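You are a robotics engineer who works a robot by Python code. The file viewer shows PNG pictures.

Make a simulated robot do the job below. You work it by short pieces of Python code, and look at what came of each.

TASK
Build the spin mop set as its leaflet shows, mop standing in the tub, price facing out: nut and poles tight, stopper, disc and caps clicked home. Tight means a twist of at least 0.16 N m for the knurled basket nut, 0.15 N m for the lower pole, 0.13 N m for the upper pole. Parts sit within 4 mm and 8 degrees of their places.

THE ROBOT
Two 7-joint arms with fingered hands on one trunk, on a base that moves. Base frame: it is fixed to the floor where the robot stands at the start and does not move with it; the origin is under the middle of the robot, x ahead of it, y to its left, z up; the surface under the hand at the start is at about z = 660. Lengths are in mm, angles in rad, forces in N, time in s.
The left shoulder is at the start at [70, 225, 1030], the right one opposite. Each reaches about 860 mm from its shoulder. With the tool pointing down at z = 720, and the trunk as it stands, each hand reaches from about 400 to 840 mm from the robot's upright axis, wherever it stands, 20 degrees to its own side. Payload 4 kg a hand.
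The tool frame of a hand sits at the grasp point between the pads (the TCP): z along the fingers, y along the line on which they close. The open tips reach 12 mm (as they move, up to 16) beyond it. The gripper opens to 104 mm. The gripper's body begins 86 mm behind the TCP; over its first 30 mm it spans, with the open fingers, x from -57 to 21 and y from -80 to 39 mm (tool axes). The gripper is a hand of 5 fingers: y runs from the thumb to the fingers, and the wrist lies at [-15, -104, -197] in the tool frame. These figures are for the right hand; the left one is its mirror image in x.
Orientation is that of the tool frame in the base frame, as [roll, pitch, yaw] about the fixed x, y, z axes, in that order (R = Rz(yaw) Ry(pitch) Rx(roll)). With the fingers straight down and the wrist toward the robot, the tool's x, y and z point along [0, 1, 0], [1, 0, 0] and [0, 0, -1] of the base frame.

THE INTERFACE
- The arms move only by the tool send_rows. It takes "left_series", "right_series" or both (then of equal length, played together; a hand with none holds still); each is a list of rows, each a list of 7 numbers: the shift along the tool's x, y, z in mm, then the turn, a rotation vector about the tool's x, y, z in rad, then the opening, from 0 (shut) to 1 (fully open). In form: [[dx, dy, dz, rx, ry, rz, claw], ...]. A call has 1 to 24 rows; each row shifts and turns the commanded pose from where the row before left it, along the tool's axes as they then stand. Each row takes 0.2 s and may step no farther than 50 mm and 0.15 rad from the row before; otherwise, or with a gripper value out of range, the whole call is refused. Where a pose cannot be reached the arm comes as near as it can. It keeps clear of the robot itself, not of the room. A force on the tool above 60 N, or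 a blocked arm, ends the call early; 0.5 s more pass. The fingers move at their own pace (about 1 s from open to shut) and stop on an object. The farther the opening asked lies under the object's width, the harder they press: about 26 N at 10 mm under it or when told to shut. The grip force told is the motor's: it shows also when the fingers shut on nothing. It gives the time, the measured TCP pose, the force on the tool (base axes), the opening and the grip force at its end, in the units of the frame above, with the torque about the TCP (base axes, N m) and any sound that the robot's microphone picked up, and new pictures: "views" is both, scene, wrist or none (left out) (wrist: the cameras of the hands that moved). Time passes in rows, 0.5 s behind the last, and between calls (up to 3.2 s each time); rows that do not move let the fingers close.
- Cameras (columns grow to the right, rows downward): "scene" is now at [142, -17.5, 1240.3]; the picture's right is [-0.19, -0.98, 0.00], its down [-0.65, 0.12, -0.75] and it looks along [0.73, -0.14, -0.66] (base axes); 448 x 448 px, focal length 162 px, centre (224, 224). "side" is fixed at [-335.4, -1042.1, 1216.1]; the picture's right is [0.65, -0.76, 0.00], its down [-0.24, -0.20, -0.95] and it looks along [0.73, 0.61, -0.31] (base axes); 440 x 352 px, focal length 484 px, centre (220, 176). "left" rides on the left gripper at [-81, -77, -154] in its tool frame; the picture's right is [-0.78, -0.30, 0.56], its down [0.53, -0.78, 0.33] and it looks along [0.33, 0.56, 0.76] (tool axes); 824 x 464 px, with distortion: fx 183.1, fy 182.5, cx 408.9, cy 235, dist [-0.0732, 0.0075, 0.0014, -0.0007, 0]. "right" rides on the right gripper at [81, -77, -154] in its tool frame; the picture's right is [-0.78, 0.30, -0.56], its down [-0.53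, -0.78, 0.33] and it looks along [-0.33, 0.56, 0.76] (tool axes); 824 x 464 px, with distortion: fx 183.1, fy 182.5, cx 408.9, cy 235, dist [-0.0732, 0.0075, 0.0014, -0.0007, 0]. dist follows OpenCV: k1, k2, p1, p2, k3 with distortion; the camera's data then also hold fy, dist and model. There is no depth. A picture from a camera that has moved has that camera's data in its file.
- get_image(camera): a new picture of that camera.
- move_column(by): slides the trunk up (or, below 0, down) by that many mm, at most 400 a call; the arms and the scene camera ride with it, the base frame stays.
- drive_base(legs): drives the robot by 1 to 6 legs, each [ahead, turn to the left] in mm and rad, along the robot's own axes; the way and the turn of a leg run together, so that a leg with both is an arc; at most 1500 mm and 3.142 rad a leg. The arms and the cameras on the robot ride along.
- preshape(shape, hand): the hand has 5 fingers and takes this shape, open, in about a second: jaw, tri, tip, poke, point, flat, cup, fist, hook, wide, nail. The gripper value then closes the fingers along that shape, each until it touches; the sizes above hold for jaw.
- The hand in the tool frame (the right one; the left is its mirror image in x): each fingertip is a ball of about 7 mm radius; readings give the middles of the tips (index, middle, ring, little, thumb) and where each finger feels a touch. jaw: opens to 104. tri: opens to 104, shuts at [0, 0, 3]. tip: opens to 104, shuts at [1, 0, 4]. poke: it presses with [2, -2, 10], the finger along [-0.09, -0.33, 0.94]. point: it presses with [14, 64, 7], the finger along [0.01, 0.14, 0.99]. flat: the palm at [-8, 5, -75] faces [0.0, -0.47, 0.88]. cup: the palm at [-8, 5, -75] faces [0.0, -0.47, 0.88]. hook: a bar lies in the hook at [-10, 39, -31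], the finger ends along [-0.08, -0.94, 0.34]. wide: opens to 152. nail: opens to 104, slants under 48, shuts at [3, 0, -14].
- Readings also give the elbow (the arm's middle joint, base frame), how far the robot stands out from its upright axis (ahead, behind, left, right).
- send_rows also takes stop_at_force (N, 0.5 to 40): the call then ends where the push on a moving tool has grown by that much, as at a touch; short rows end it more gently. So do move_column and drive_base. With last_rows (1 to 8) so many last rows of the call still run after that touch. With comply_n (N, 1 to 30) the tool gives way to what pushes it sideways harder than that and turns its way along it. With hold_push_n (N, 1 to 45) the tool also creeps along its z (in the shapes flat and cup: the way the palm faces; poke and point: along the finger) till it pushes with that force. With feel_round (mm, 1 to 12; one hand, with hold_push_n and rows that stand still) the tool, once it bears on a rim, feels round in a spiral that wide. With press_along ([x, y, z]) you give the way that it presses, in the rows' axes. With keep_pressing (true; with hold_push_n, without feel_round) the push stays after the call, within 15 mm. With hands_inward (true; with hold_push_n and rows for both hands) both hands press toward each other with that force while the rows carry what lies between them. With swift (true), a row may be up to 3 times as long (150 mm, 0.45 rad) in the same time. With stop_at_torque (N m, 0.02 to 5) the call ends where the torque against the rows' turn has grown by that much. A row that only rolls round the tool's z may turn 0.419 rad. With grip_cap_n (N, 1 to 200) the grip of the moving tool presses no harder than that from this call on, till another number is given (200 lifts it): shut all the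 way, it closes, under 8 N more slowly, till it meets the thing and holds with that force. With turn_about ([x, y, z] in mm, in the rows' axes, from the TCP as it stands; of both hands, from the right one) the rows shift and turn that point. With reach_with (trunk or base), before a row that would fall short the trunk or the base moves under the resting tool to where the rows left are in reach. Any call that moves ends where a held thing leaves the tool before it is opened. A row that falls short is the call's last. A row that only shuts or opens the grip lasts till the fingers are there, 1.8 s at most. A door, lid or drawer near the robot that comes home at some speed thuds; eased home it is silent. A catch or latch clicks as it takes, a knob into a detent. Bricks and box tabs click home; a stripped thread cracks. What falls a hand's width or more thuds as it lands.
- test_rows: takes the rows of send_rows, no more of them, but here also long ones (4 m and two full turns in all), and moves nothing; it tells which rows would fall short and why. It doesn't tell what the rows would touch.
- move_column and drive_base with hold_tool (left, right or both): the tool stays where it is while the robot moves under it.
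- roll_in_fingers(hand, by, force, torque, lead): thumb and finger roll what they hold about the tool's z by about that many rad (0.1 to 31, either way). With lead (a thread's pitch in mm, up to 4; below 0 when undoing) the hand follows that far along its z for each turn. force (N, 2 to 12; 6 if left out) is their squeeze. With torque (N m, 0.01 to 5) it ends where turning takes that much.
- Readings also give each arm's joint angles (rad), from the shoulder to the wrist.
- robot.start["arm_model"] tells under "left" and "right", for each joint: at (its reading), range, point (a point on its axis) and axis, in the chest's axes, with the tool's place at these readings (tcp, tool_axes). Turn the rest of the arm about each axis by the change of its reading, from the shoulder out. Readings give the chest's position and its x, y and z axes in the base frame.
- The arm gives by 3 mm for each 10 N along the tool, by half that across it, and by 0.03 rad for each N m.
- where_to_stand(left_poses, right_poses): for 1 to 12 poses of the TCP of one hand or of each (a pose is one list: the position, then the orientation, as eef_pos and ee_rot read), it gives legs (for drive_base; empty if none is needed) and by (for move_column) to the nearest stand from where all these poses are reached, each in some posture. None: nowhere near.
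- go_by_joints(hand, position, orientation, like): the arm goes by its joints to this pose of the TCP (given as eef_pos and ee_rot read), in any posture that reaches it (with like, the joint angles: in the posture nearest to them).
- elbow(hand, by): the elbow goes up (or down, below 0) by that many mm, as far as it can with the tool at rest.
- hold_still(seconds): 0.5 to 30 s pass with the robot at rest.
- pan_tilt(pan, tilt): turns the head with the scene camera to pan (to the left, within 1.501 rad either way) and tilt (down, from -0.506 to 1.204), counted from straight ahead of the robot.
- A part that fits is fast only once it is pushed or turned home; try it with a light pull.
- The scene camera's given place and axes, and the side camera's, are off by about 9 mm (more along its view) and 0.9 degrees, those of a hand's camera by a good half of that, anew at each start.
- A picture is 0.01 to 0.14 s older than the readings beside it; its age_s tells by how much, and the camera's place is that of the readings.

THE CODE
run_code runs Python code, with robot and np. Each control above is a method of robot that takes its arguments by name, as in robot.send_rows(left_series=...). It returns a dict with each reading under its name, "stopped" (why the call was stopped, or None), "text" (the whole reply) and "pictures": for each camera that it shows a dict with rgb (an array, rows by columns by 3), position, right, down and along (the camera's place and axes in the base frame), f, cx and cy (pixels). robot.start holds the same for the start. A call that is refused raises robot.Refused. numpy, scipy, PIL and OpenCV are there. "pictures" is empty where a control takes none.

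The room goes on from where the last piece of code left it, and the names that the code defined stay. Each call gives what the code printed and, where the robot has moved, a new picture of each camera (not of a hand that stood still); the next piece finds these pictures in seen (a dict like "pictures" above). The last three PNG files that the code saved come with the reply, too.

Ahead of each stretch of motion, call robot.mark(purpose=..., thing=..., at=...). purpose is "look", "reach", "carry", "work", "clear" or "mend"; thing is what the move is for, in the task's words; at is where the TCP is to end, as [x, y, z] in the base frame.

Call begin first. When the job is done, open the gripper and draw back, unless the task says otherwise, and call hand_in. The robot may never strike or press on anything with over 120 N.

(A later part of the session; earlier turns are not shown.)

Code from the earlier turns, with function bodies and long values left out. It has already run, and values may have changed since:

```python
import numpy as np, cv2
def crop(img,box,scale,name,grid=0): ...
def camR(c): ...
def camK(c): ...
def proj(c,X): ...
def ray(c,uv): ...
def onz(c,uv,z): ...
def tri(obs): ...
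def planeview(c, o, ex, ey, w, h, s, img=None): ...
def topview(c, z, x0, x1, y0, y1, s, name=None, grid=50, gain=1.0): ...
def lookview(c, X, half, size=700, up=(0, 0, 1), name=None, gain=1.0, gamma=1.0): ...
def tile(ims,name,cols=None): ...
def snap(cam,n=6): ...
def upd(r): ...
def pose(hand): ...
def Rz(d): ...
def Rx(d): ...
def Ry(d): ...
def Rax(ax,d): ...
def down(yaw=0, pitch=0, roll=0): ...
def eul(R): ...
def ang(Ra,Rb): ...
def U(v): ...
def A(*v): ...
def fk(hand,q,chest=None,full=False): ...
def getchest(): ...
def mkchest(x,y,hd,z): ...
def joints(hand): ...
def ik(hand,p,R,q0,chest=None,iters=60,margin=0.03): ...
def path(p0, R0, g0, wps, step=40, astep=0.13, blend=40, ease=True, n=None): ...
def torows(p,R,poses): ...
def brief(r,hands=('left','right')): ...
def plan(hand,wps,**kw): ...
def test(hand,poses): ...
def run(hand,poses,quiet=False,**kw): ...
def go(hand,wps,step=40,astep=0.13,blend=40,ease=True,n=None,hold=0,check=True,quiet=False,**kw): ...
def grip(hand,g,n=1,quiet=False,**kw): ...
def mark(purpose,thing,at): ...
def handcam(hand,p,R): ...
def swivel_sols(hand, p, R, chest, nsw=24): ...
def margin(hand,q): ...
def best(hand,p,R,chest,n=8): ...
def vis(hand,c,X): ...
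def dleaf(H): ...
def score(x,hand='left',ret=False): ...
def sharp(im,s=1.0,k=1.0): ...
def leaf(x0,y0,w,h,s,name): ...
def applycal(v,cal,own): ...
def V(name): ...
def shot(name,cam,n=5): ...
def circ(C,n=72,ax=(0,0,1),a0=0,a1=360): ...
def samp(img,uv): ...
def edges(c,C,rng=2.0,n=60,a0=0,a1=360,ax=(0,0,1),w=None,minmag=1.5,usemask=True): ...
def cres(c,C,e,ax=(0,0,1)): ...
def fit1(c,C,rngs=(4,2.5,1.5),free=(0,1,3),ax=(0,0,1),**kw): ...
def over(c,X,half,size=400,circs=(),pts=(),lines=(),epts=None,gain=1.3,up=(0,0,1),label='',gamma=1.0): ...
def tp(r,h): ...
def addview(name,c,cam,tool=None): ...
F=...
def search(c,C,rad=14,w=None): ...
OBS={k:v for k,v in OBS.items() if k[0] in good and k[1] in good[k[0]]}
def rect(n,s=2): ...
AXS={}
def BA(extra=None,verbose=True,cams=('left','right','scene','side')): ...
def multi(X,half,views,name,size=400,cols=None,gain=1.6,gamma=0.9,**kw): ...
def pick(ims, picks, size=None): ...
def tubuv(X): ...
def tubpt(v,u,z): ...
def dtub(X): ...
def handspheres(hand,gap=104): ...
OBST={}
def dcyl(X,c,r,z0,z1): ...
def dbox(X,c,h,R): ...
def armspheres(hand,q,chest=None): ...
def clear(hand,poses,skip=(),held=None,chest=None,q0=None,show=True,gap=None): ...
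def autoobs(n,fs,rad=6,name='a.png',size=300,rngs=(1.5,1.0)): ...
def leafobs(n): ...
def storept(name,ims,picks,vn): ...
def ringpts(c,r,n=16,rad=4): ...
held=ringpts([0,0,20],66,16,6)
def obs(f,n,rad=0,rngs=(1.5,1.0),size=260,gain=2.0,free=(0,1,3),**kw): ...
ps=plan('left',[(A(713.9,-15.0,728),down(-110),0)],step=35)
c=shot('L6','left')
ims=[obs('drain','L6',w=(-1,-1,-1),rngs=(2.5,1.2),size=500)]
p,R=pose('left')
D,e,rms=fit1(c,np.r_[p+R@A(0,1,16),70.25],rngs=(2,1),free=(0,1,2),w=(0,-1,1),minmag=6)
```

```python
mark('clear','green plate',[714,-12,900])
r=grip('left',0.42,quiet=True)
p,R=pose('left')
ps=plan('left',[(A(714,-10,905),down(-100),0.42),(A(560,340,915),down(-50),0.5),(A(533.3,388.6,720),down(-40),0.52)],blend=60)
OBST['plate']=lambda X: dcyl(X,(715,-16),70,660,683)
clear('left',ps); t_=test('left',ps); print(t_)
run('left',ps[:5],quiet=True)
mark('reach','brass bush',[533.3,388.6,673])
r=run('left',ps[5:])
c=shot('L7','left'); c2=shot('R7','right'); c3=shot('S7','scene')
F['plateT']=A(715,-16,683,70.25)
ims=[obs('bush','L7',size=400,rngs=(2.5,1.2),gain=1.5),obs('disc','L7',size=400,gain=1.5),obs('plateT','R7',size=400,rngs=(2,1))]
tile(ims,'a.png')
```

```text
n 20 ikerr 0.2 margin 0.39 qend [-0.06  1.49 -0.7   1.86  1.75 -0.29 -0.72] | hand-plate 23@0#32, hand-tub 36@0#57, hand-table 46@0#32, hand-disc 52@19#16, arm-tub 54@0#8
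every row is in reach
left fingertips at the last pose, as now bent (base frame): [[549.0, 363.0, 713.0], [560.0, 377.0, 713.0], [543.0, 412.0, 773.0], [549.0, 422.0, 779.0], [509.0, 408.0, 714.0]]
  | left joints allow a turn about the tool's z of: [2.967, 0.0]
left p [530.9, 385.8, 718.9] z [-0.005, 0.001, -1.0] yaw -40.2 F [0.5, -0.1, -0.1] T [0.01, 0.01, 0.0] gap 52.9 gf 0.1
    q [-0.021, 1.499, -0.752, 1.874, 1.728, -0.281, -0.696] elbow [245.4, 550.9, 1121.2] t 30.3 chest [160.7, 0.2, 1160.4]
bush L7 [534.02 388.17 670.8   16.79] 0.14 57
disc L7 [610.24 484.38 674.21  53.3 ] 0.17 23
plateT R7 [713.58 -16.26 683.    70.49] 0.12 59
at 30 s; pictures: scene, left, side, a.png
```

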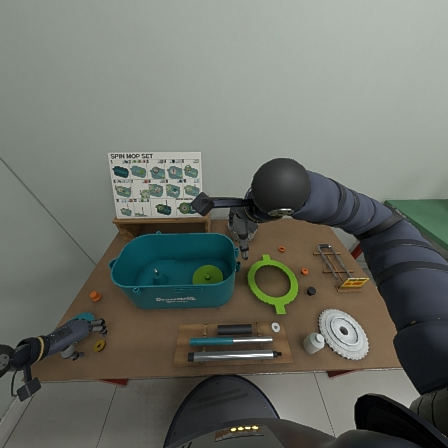

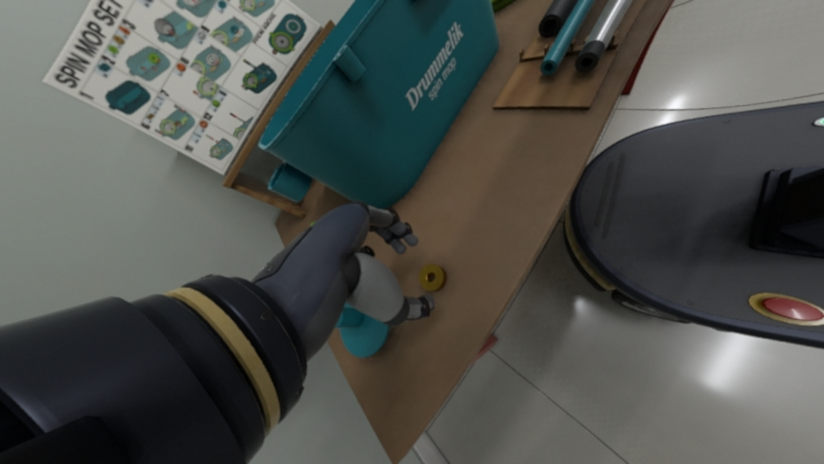

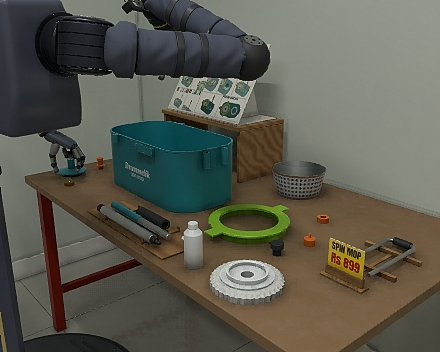

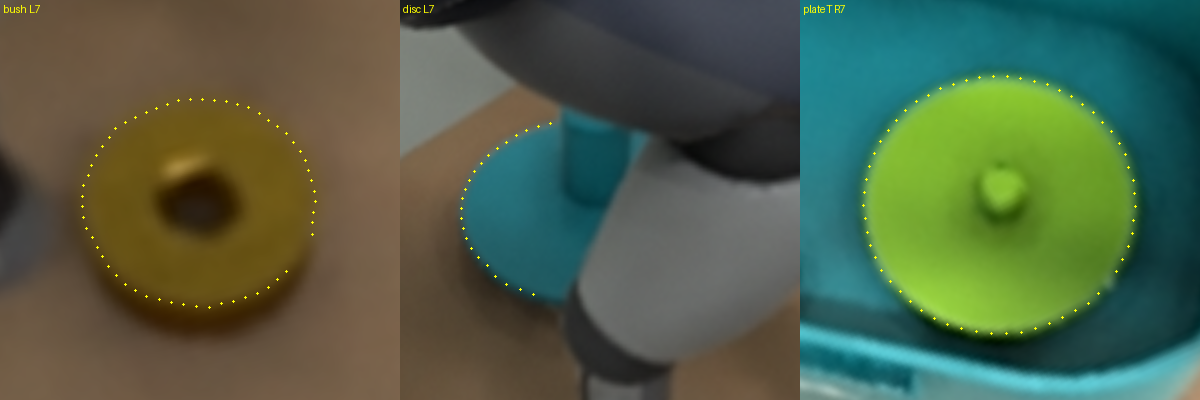

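```python
OBS.pop(('disc','L7'))
r=go('left',[(A(533.7,388.4,684),down(-40),0.47)],step=20,quiet=True)
r=go('left',[(A(533.7,388.4,668),down(-40),0.47)],step=4,ease=False,stop_at_force=2.5)
print(r['left_fingertips'])
r=grip('left',0.0); print(r['left_fingertips'])
c=shot('L8','left'); p,R=pose('left')
over(c,p,50,600,circs=[F['bush']],gain=1.8).save('a.png')
```

```text
STOPPED: stopped in row 4 (left hand): the force on the tool changed by as much as was asked; the commanded pose now lies on the row's line, as far along as the tool got
  | left joints allow a turn about the tool's z of: [2.967, 0.0]
  | stopped in row 4 (left hand): the force on the tool changed by as much as was asked; the commanded pose now lies on the row's line, as far along as the tool got
left p [534.5, 387.9, 672.6] z [0.003, -0.0, -1.0] yaw -39.8 F [0.6, -0.5, 0.8] T [0.01, -0.01, -0.04] gap 49.5 gf 0.1
    q [-0.024, 1.353, -0.756, 1.738, 1.731, -0.295, -0.806] elbow [243.5, 541.3, 1074.7] t 32.8 chest [160.6, 0.3, 1160.3]
    left_touch [None, None, None, None, [-4.8, -36.7, 13.0]]
[[-9.0, 31.5, 3.6], [8.8, 30.4, 3.9], [25.2, -8.2, -55.5], [37.1, -8.3, -61.1], [-0.4, -33.0, 3.6]]
  | left joints allow a turn about the tool's z of: [2.967, 0.0]
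left p [534.3, 387.8, 672.9] z [0.002, -0.002, -1.0] yaw -39.8 F [-1.0, 1.0, 1.1] T [-0.02, 0.0, 0.0] gap 26.0 gf 25.8
    q [-0.024, 1.354, -0.756, 1.738, 1.733, -0.295, -0.806] elbow [243.5, 541.3, 1074.7] t 34.3 chest [160.6, 0.3, 1160.4]
    left_mean force [-0.3, 0.11, 1.85]
    left_touch [[-6.2, 14.8, 4.0], [7.1, 14.8, 4.1], None, None, [-0.1, -16.9, 3.9]]
[[-9.6, 19.0, 4.1], [8.3, 20.0, 3.8], [24.5, -7.5, -56.7], [36.0, -8.1, -62.9], [0.4, -21.7, 2.8]]
at 34 s; pictures: scene, left, side, a.png
```

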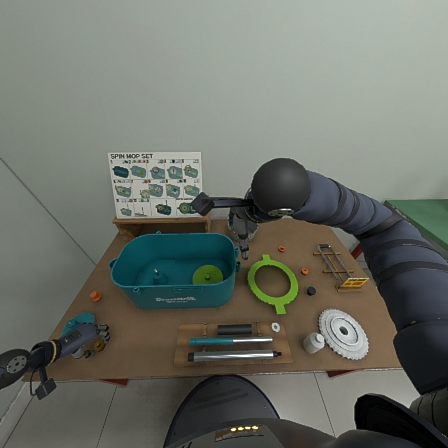

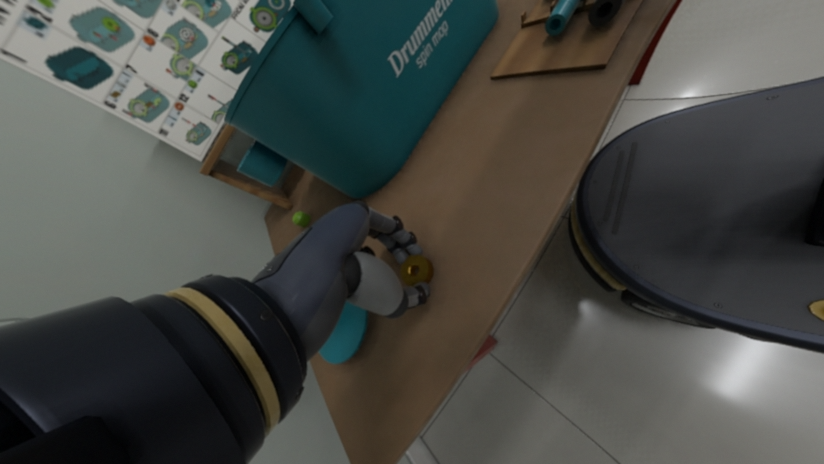

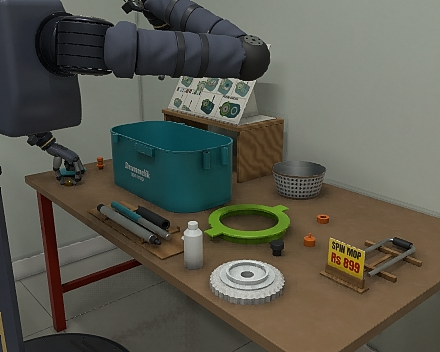

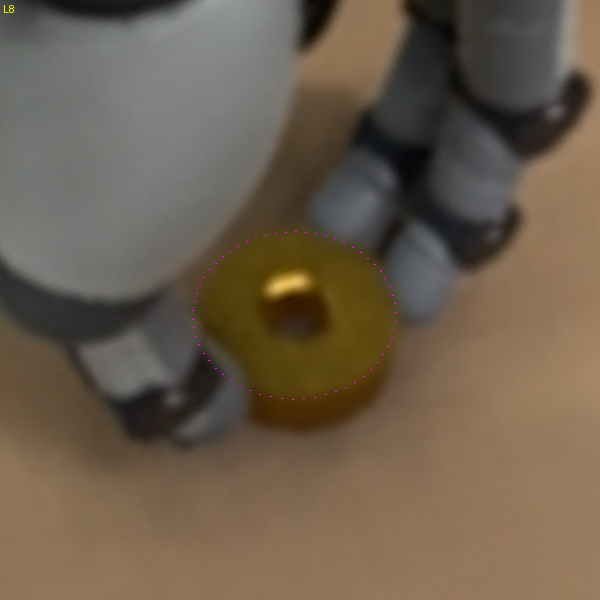

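```python
ps=plan('left',[(A(534,388,895),down(-38),0),(A(745,215,915),down(-25),0),(A(752,202,795),down(-25),0)],blend=50)
clear('left',ps,skip=('table',),gap=30); print(test('left',ps))
mark('carry','brass bush',[752,202,728])
r=run('left',ps)
c=shot('L9','left'); shot('R9','right'); p,R=pose('left')
ims=[obs('cone','L9',w=(-1,-1,-1),rngs=(2,1),size=500)]
D,e,rms=fit1(c,np.r_[p+R@A(0,0,2),17],rngs=(2,1),free=(0,1),a0=0,a1=360); print(D,rms,len(e),R.T@(D[:3]-p))
ims.append(over(c,p-A(0,0,30),60,500,circs=[D,A(752,202,762,4),F['cone']],gain=2.0)); ims.append(over(V('R9'),p-A(0,0,30),60,500,circs=[D,A(752,202,762,4),F['cone']],gain=2.0)); tile(ims,'a.png')
```

```text
n 16 ikerr 43.4 margin 0.03 qend [-1.12  2.54  0.4   1.78  0.33 -0.2   1.84] | hand-spindle 26@15#32, hand-disc 30@0#24, hand-tub 44@8#0
every row is in reach
left fingertips at the last pose, as now bent (base frame): [[765.0, 185.0, 790.0], [774.0, 201.0, 790.0], [756.0, 227.0, 851.0], [760.0, 237.0, 857.0], [732.0, 211.0, 791.0]]
  | left joints allow a turn about the tool's z of: [2.094, -1.745]
left p [752.0, 200.5, 795.4] z [-0.003, 0.002, -1.0] yaw -25.1 F [-0.2, 0.1, -0.1] T [0.0, 0.02, -0.01] gap 22.0 gf 25.9
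    q [0.663, 0.698, -0.768, 1.646, 0.798, -1.077, 0.209] elbow [405.8, 424.8, 961.9] t 38.5 chest [160.6, 0.3, 1159.9]
    left_touch [[-8.1, 15.2, 4.1], [7.3, 16.0, 4.2], None, None, [0.9, -15.6, 3.2]]
cone L9 [752.5  201.3  715.    20.08] 0.22 52
[751.27 200.45 793.4   17.  ] 0.25271127605620053 27 [-0.36 -0.63  2.  ]
at 39 s; pictures: scene, left, side, a.png
```

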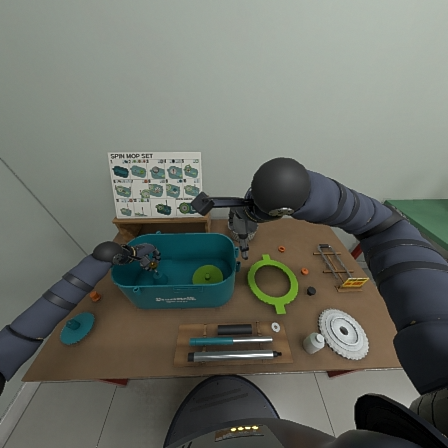

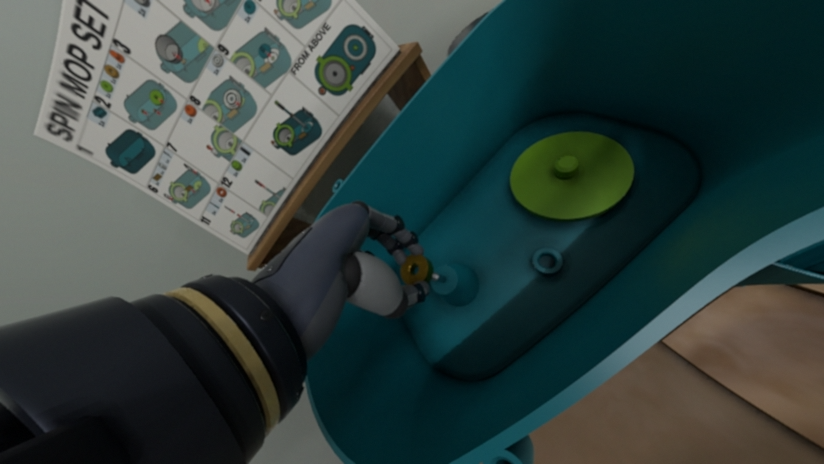

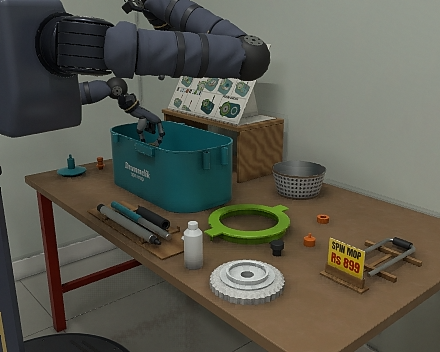

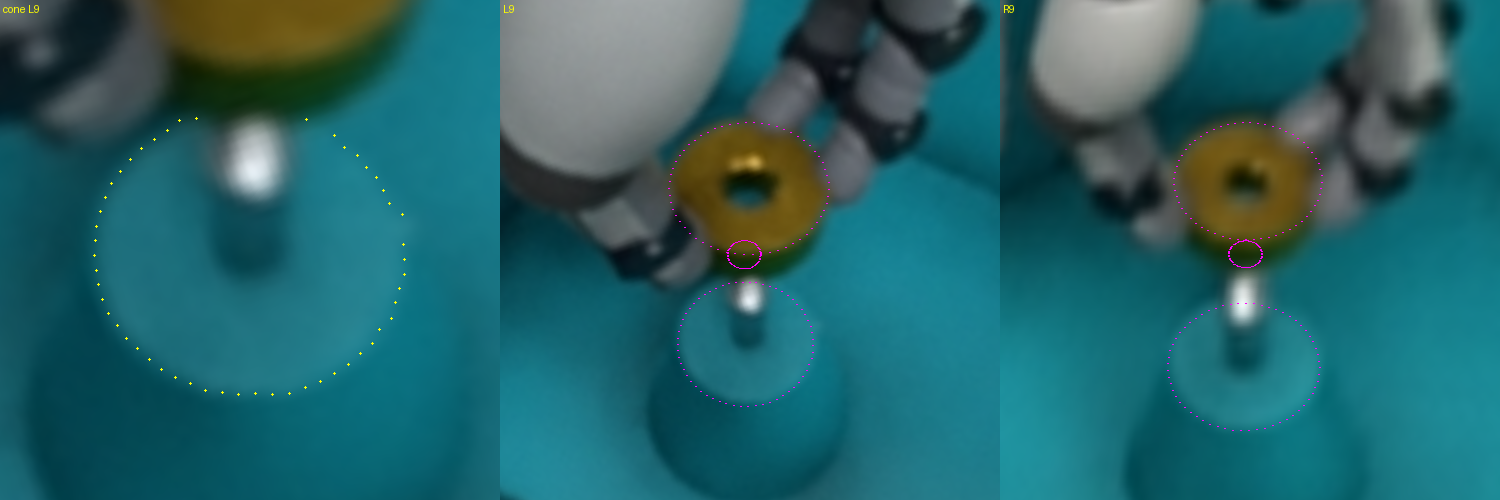

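```python
r=go('left',[(A(752.9,201.4,780),down(-25),0),(A(752.9,201.4,722),down(-25),0)],step=5,ease=False,blend=3,stop_at_force=3)
c=shot('L10','left'); p,R=pose('left')
over(c,p,50,600,circs=[F['cone']],gain=2.2).save('a.png')
```

```text
STOPPED: stopped in row 9 (left hand): the force on the tool changed by as much as was asked; the commanded pose now lies on the row's line, as far along as the tool got
  | left joints allow a turn about the tool's z of: [1.92, -2.967]
  | stopped in row 9 (left hand): the force on the tool changed by as much as was asked; the commanded pose now lies on the row's line, as far along as the tool got
left p [752.2, 201.9, 756.6] z [-0.003, 0.002, -1.0] yaw -25.1 F [0.2, -0.9, -0.4] T [0.0, -0.01, 0.01] gap 21.9 gf 26.5
    q [0.618, 0.672, -0.782, 1.573, 0.77, -0.99, 0.178] elbow [396.8, 418.2, 949.3] t 40.9 chest [160.5, 0.1, 1159.9]
    left_touch [[-6.4, 15.3, 3.7], [7.2, 15.5, 4.1], None, None, [-0.9, -17.0, 1.9]]
at 41 s; pictures: scene, left, side, a.png
```

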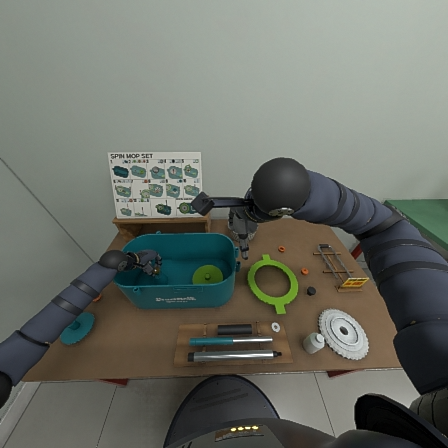

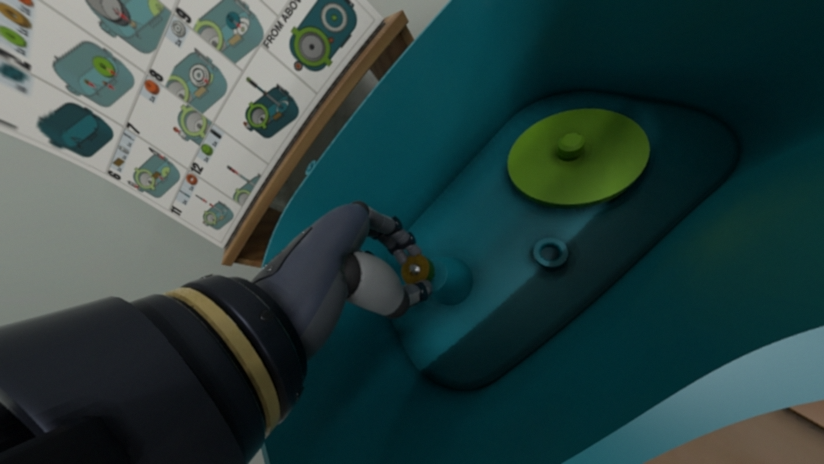

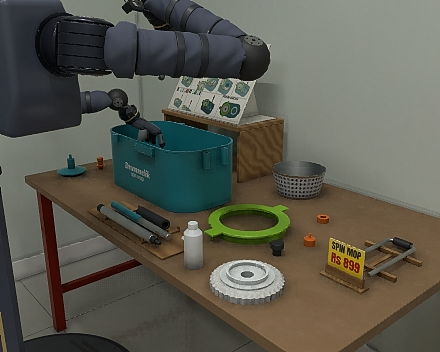

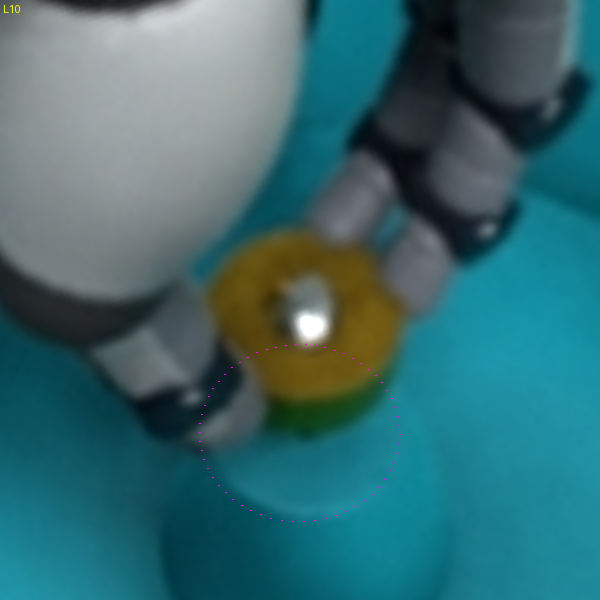

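```python
p,R=pose('left')
r=go('left',[(A(p[0],p[1]-0.4,724),R,0)],step=5,ease=False,stop_at_force=6)
c=shot('L11','left'); p,R=pose('left')
over(c,p,50,600,circs=[F['cone']],gain=2.2).save('a.png')
```

```text
STOPPED: stopped in row 7 (left hand): the force on the tool changed by as much as was asked; the commanded pose now lies on the row's line, as far along as the tool got
  | left joints allow a turn about the tool's z of: [1.745, -2.793]
  | stopped in row 7 (left hand): the force on the tool changed by as much as was asked; the commanded pose now lies on the row's line, as far along as the tool got
left p [751.8, 200.3, 732.1] z [-0.001, 0.002, -1.0] yaw -25.1 F [-0.3, -2.7, 0.9] T [-0.01, 0.0, 0.0] gap 21.9 gf 26.0
    q [0.592, 0.649, -0.792, 1.522, 0.75, -0.934, 0.161] elbow [391.1, 410.6, 940.6] t 42.9 chest [159.9, -0.8, 1157.9]
    left_touch [[-7.1, 13.4, 3.9], [7.8, 15.0, 4.2], None, None, [0.0, -16.7, 3.6]]
at 43 s; pictures: scene, left, side, a.png
```

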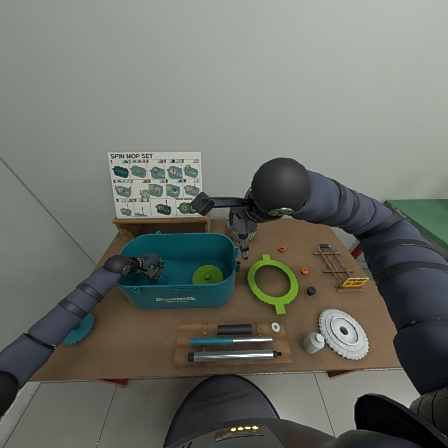

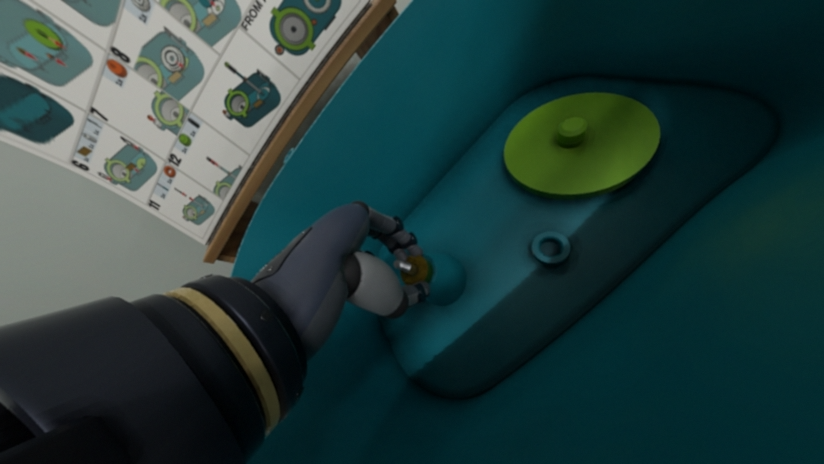

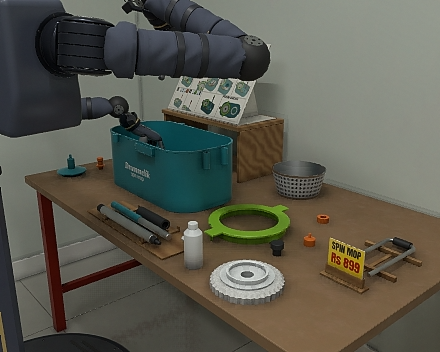

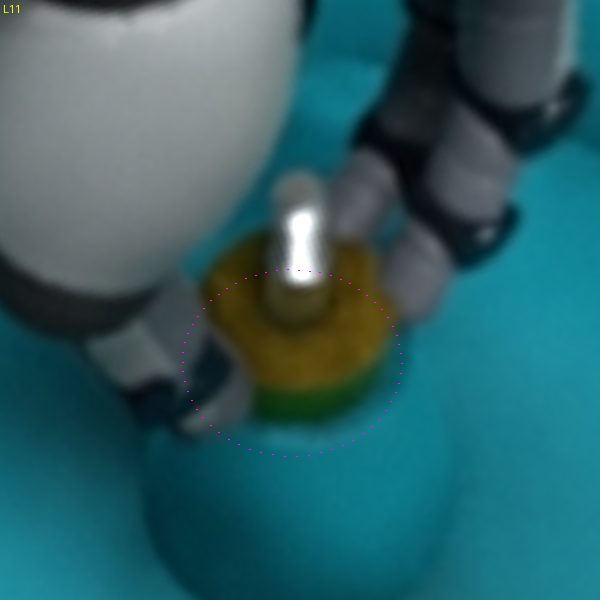

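```python
OBST['holder']=lambda X: dcyl(X,tubpt(0,256,0),31,750,825)
for yaw in (-120,-135,-150):
    ps=path(A(672,102,900),down(yaw),0.3,[(A(672,102,698),None,0.4)])
    q0,e=ik('left',A(672,102,900),down(yaw),A(1.0,0.3,-0.95,1.2,1.5,-1.5,-1.2)); print(yaw,e); clear('left',ps,q0=q0,skip=('table',))
mark('clear','brass bush',[752,201,900])
r=grip('left',0.46,quiet=True)
ps=plan('left',[(A(752,203,900),down(-30),0.46),(A(716,457,905),down(-60),0.46),(A(715.5,457,760),down(-65),0.46)],blend=45)
clear('left',ps); print(test('left',ps))
run('left',ps[:4],quiet=True)
mark('reach','stopper',[715.5,457,700])
r=run('left',ps[4:])
c=shot('L12','left'); shot('R12','right'); shot('S12','scene')
I3=multi(A(715,457,685),40,['L12','R0','S12','L0'],None)
I4=multi(A(752,201,735),40,['R12','S12'],None,circs=[A(752,201.4,726,17)],gain=2)
tile(I3+I4,'a.png',3)
```

```text
-120 0.19659191946060275
n 7 ikerr 0.0 margin 0.31 qend [ 0.82  0.37 -0.98  1.06  1.5  -1.45 -1.65] | hand-tub -9@6#57, hand-plate 12@6#16, arm-tub 28@6#10, hand-spindle 56@6#34
-135 0.15499483898710678
n 7 ikerr 0.0 margin 0.18 qend [ 0.89  0.29 -1.05  0.92  1.51 -1.58 -1.89] | hand-plate 15@6#16, hand-tub 16@6#57, arm-tub 36@6#8, hand-spindle 55@6#34
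-150 0.07047237974000017
n 7 ikerr 0.0 margin 0.06 qend [ 0.95  0.21 -1.12  0.79  1.49 -1.69 -2.13] | hand-tub 9@6#3, hand-plate 21@6#16, arm-tub 45@6#8, hand-spindle 58@6#34
n 15 ikerr 0.1 margin 0.51 qend [ 0.73  0.87 -0.57  0.86  1.66 -1.35 -1.48] | hand-spindle 15@0#32, hand-holder 39@14#11, hand-tub 42@6#32, hand-stopper 47@14#32
every row is in reach
left fingertips at the last pose, as now bent (base frame): [[719.0, 425.0, 756.0], [735.0, 432.0, 756.0], [734.0, 473.0, 817.0], [743.0, 480.0, 823.0], [701.0, 486.0, 757.0]]
  | left joints allow a turn about the tool's z of: [0.524, -3.84]
left p [714.2, 456.5, 758.3] z [-0.001, -0.001, -1.0] yaw -64.7 F [-0.1, 0.4, 0.2] T [-0.01, 0.03, -0.01] gap 48.1 gf 0.1
    q [0.714, 0.867, -0.548, 0.871, 1.644, -1.354, -1.477] elbow [389.8, 468.3, 1005.8] t 48.5 chest [160.3, -0.1, 1160.2]
at 49 s; pictures: scene, left, side, a.png
```

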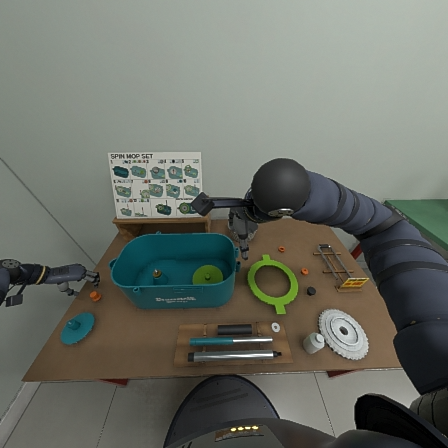

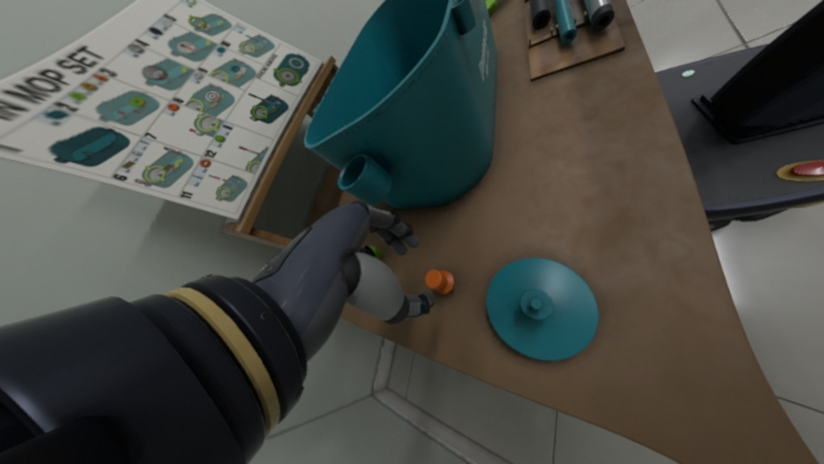

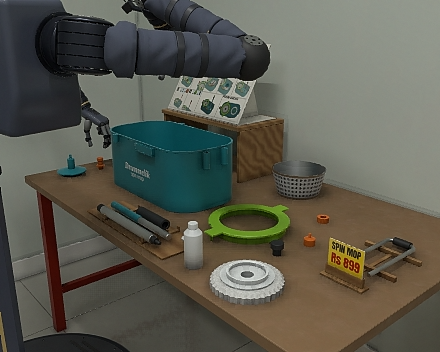

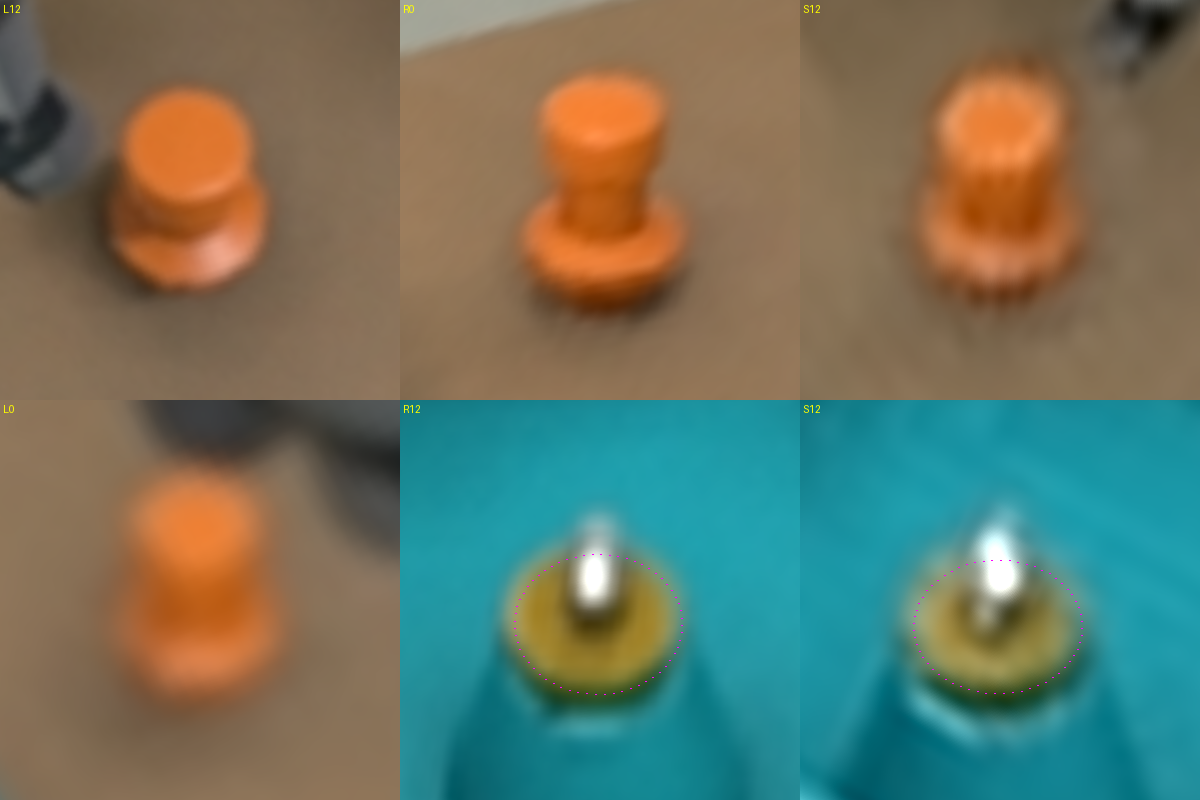

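```python
X,e=pick(I3,{0:(188,143),1:(204,109),2:(202,124),3:(198,125)}); print('stopper top',X,e)
F['stop']=np.r_[X,12]
ims=[obs('stop','L12',size=400,rngs=(1.5,0.8),gain=1.2),obs('stop','R0',size=400,rngs=(1.5,0.8),gain=1.2),obs('disc','L12',size=400,rngs=(4,1.5),gain=1.5)]
I6=multi(A(606,484,710),60,['L12','R0','S0','L7'],None)
I7=multi(tubpt(0,256,800),60,['L12','L1','L7','L0'],None,gain=2)
tile(ims+[ims[0]]+I6+I7,'a.png',4)
```

```text
stopper top [717.16 458.49 704.74] [3.27204555191779, 0.6537679109481028, 1.6155434675266374, 2.1569279885472374]
stop L12 [717.51 458.49 704.74  11.62] 0.12 60
stop R0 [716.61 458.48 704.74  11.89] 0.21 60
disc L12 [609.01 485.5  674.21  51.87] 0.12 60
at 49 s; pictures: a.png
```

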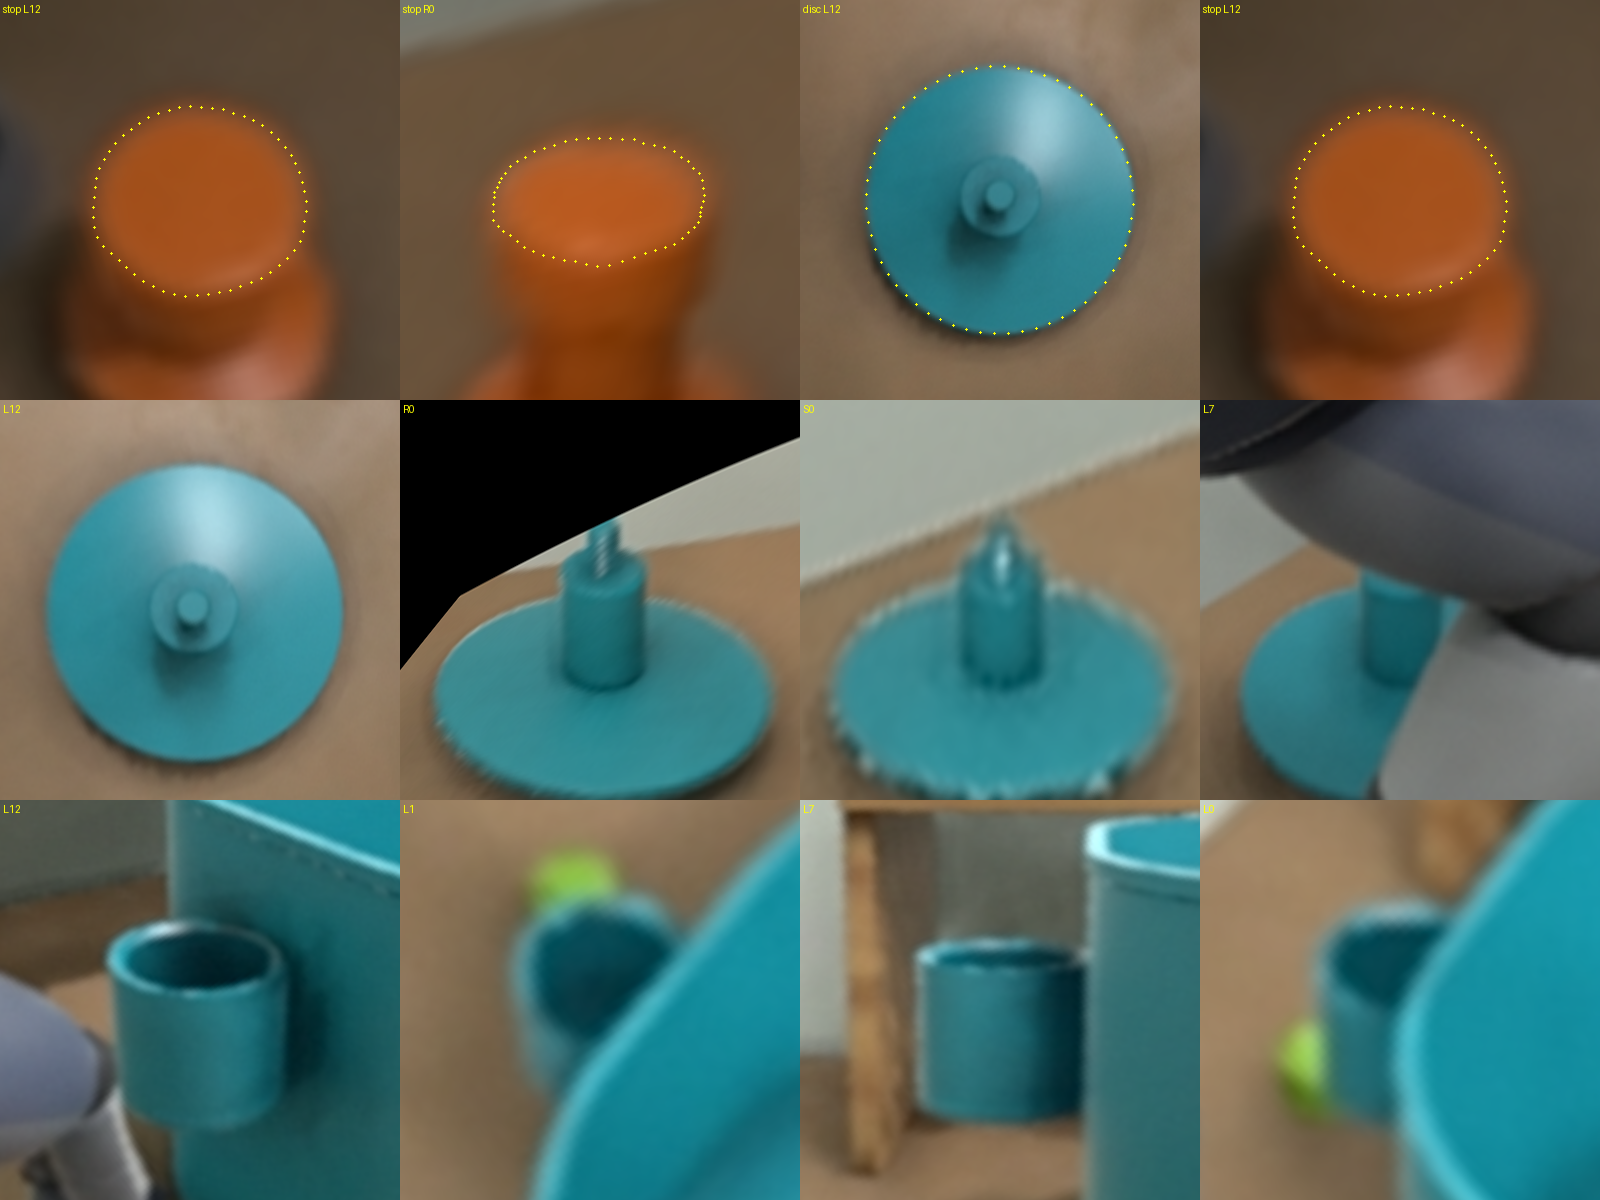

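```python
print('holder',pick(I7,{0:(196,160),1:(205,172),2:(203,155)}),'stud',pick(I6,{0:(193,207),2:(201,112)}))
R_=down(-65); tgt=A(717.3,458.5,701.5)-R_@A(0,1,0)
r=go('left',[(tgt+A(0,0,25),R_,0.42),(tgt,R_,0.4)],step=20,blend=10,quiet=True)
r=grip('left',0.0); print(r['left_fingertips'])
c=shot('L13','left'); p,R=pose('left')
over(c,p,50,600,circs=[F['stop']],gain=1.5).save('a.png')
ps=plan('left',[(A(717,458,910),down(-70),0),(A(680,120,935),down(-130),0),(A(672.7,102.5,750),down(-138),0)],blend=50)
clear('left',ps,skip=('table','stopper'),gap=25,held=[[0,0,35,12]]); print(test('left',ps))
```

```text
holder (array([774.95, 344.47, 812.69]), [2.3173391915051385, 1.8279344084669455, 2.099573445500736]) stud (array([608.79, 486.  , 740.1 ]), [1.0060326860294466, 0.8752358332552244])
  | left joints allow a turn about the tool's z of: [0.175, -3.665]
left p [717.4, 460.4, 702.1] z [-0.002, 0.003, -1.0] yaw -65.1 F [-0.3, 0.3, -0.6] T [0.01, 0.01, 0.01] gap 15.4 gf 18.9
    q [0.761, 0.747, -0.559, 0.595, 1.611, -1.321, -1.676] elbow [413.5, 439.5, 989.1] t 51.2 chest [160.4, -0.0, 1160.2]
    left_mean force [0.09, -0.11, 0.1]
    left_touch [[-5.8, 9.8, 3.4], [5.5, 10.9, 4.1], None, None, [-0.1, -9.5, 1.8]]
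[[-9.3, 13.4, 4.1], [9.4, 13.6, 4.8], [25.3, -7.1, -57.4], [35.6, -8.0, -64.4], [-0.1, -15.2, 2.7]]
n 19 ikerr 0.1 margin 0.12 qend [ 0.91  0.31 -0.96  1.05  1.48 -1.71 -1.82] | hand-tub 17@18#3, held-tub 24@8#0, hand-holder 43@1#11, held-disc 49@0#0, held-plate 52@18#0, hand-disc 54@0#32, held-holder 56@7#0, hand-plate 60@18#16
every row is in reach
left fingertips at the last pose, as now bent (base frame): [[656.0, 100.0, 747.0], [667.0, 86.0, 748.0], [693.0, 88.0, 809.0], [701.0, 81.0, 816.0], [682.0, 112.0, 749.0]]
at 51 s; pictures: scene, left, side, a.png
```

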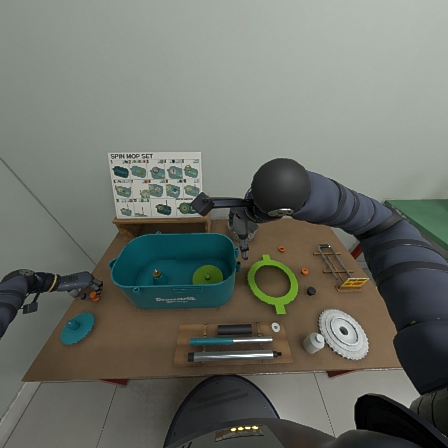

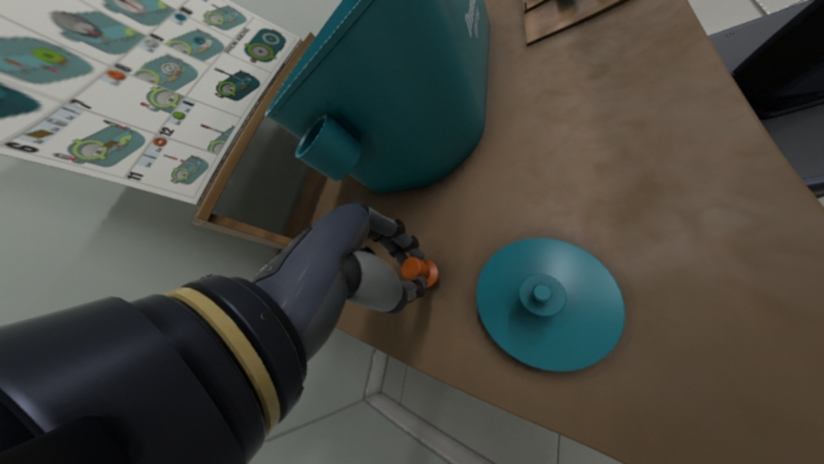

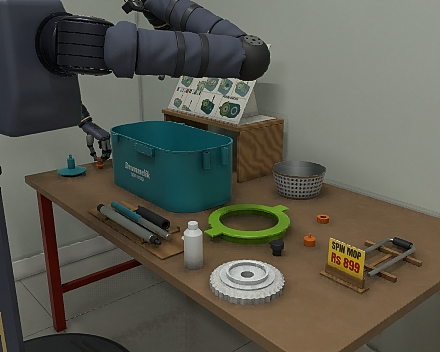

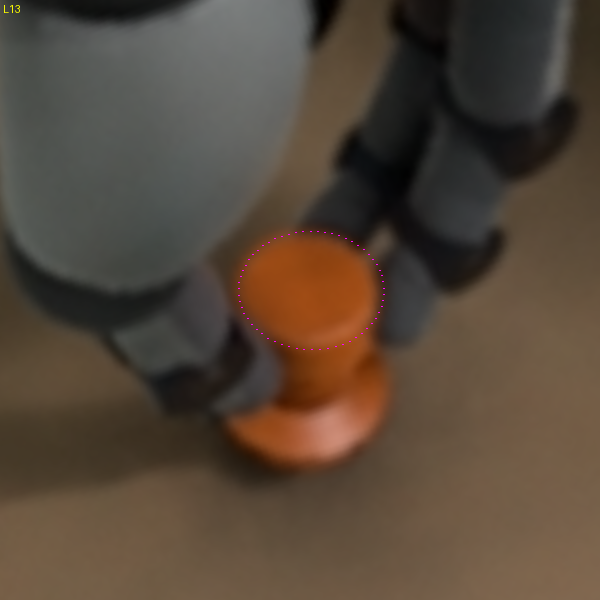

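```python
mark('carry','stopper',[672.7,102.5,709])
r=run('left',ps)
c=shot('L14','left'); shot('R14','right'); p,R=pose('left')
ims=[obs('drain','L14',w=(-1,-1,-1),rngs=(2,1),size=500)]
D1,e1,rms=fit1(c,np.r_[p+R@A(0,1,-2.6),11.7],rngs=(2,1),free=(0,1)); print('top',D1,rms,len(e1),R.T@(D1[:3]-p))
D2,e2,rms=fit1(c,np.r_[p+R@A(0,1,27),16],rngs=(2,1),free=(0,1),w=(-1,0,0.5),minmag=12); print('flange',D2,rms,len(e2),R.T@(D2[:3]-p))
ims.append(over(c,p-A(0,0,30),55,500,circs=[D1,D2,F['drain']],gain=2.0)); ims.append(over(V('R14'),p-A(0,0,30),55,500,circs=[D1,D2,F['drain']],gain=2.0)); tile(ims,'a.png')
```

```text
| left joints allow a turn about the tool's z of: [1.396, -3.665]
left p [669.2, 102.2, 751.9] z [0.003, -0.007, -1.0] yaw -138.1 F [-0.4, -0.1, -0.3] T [0.0, 0.0, 0.02] gap 12.5 gf 26.1
    q [0.953, 0.358, -1.084, 1.075, 1.588, -1.646, -1.815] elbow [493.4, 325.3, 986.1] t 55.6 chest [160.3, -0.2, 1160.6]
    left_touch [[-7.2, 8.6, 3.0], [7.4, 11.5, 3.0], None, None, [1.1, -8.8, 1.6]]
drain L14 [672.72 102.86 679.    15.71] 0.15 43
top [669.19  99.21 754.5   11.7 ] 0.21419592484792752 35 [ 2.24  2.   -2.58]
flange [669.98 100.52 724.9   16.  ] 0.13379945271302648 10 [ 1.58  0.47 27.01]
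at 56 s; pictures: scene, left, side, a.png
```

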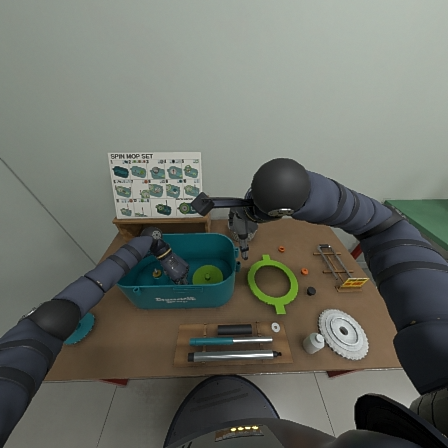

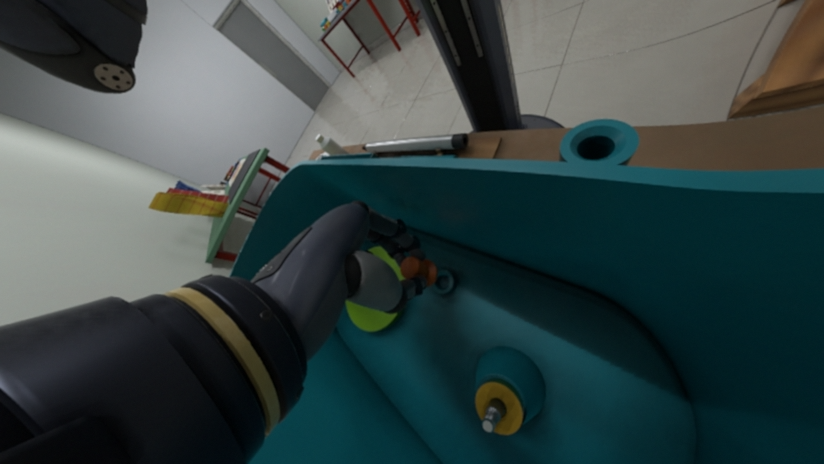

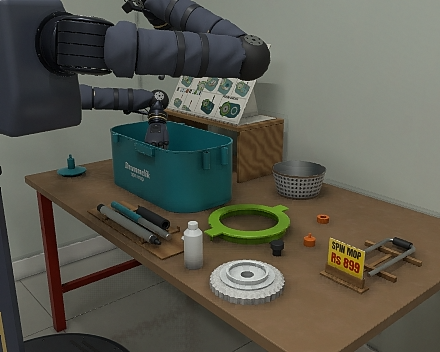

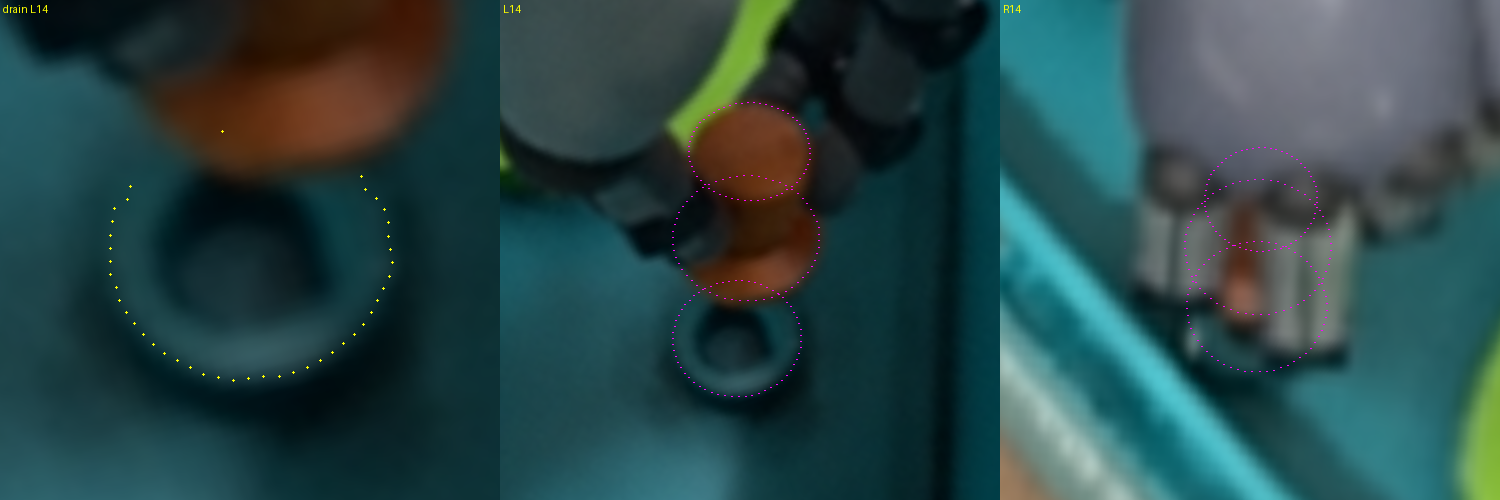

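```python
R_=down(-138); tgt=A(672.7,102.7,0)-R_@A(0.3,-0.7,0)
r=go('left',[(tgt+A(0,0,728),R_,0)],step=12,quiet=True); print(pose('left')[0],tgt)
r=go('left',[(tgt+A(0,0,700),R_,0)],step=4,ease=False,stop_at_force=5)
c=shot('L15','left'); p,R=pose('left')
over(c,p-A(0,0,15),45,600,circs=[F['drain']],gain=2.5).save('a.png')
```

```text
[674.7 103.4 727.6] [671.98 102.45   0.  ]
STOPPED: stopped in row 7 (left hand): the force on the tool changed by as much as was asked; the commanded pose now lies on the row's line, as far along as the tool got
  | left joints allow a turn about the tool's z of: [1.396, -3.665]
  | heard: snap
  | stopped in row 7 (left hand): the force on the tool changed by as much as was asked; the commanded pose now lies on the row's line, as far along as the tool got
left p [672.0, 103.2, 708.0] z [-0.002, 0.003, -1.0] yaw -137.8 F [2.3, 2.6, -1.8] T [0.02, 0.02, 0.0] gap 12.0 gf 25.7
    q [0.923, 0.295, -1.098, 0.927, 1.543, -1.599, -1.913] elbow [491.2, 302.4, 972.1] t 58.7 chest [160.5, 0.1, 1160.3]
    left_touch [[-7.8, 8.6, 3.2], [8.0, 10.2, 1.9], None, None, [0.0, -9.6, 1.9]]
at 59 s; pictures: scene, left, side, a.png
```

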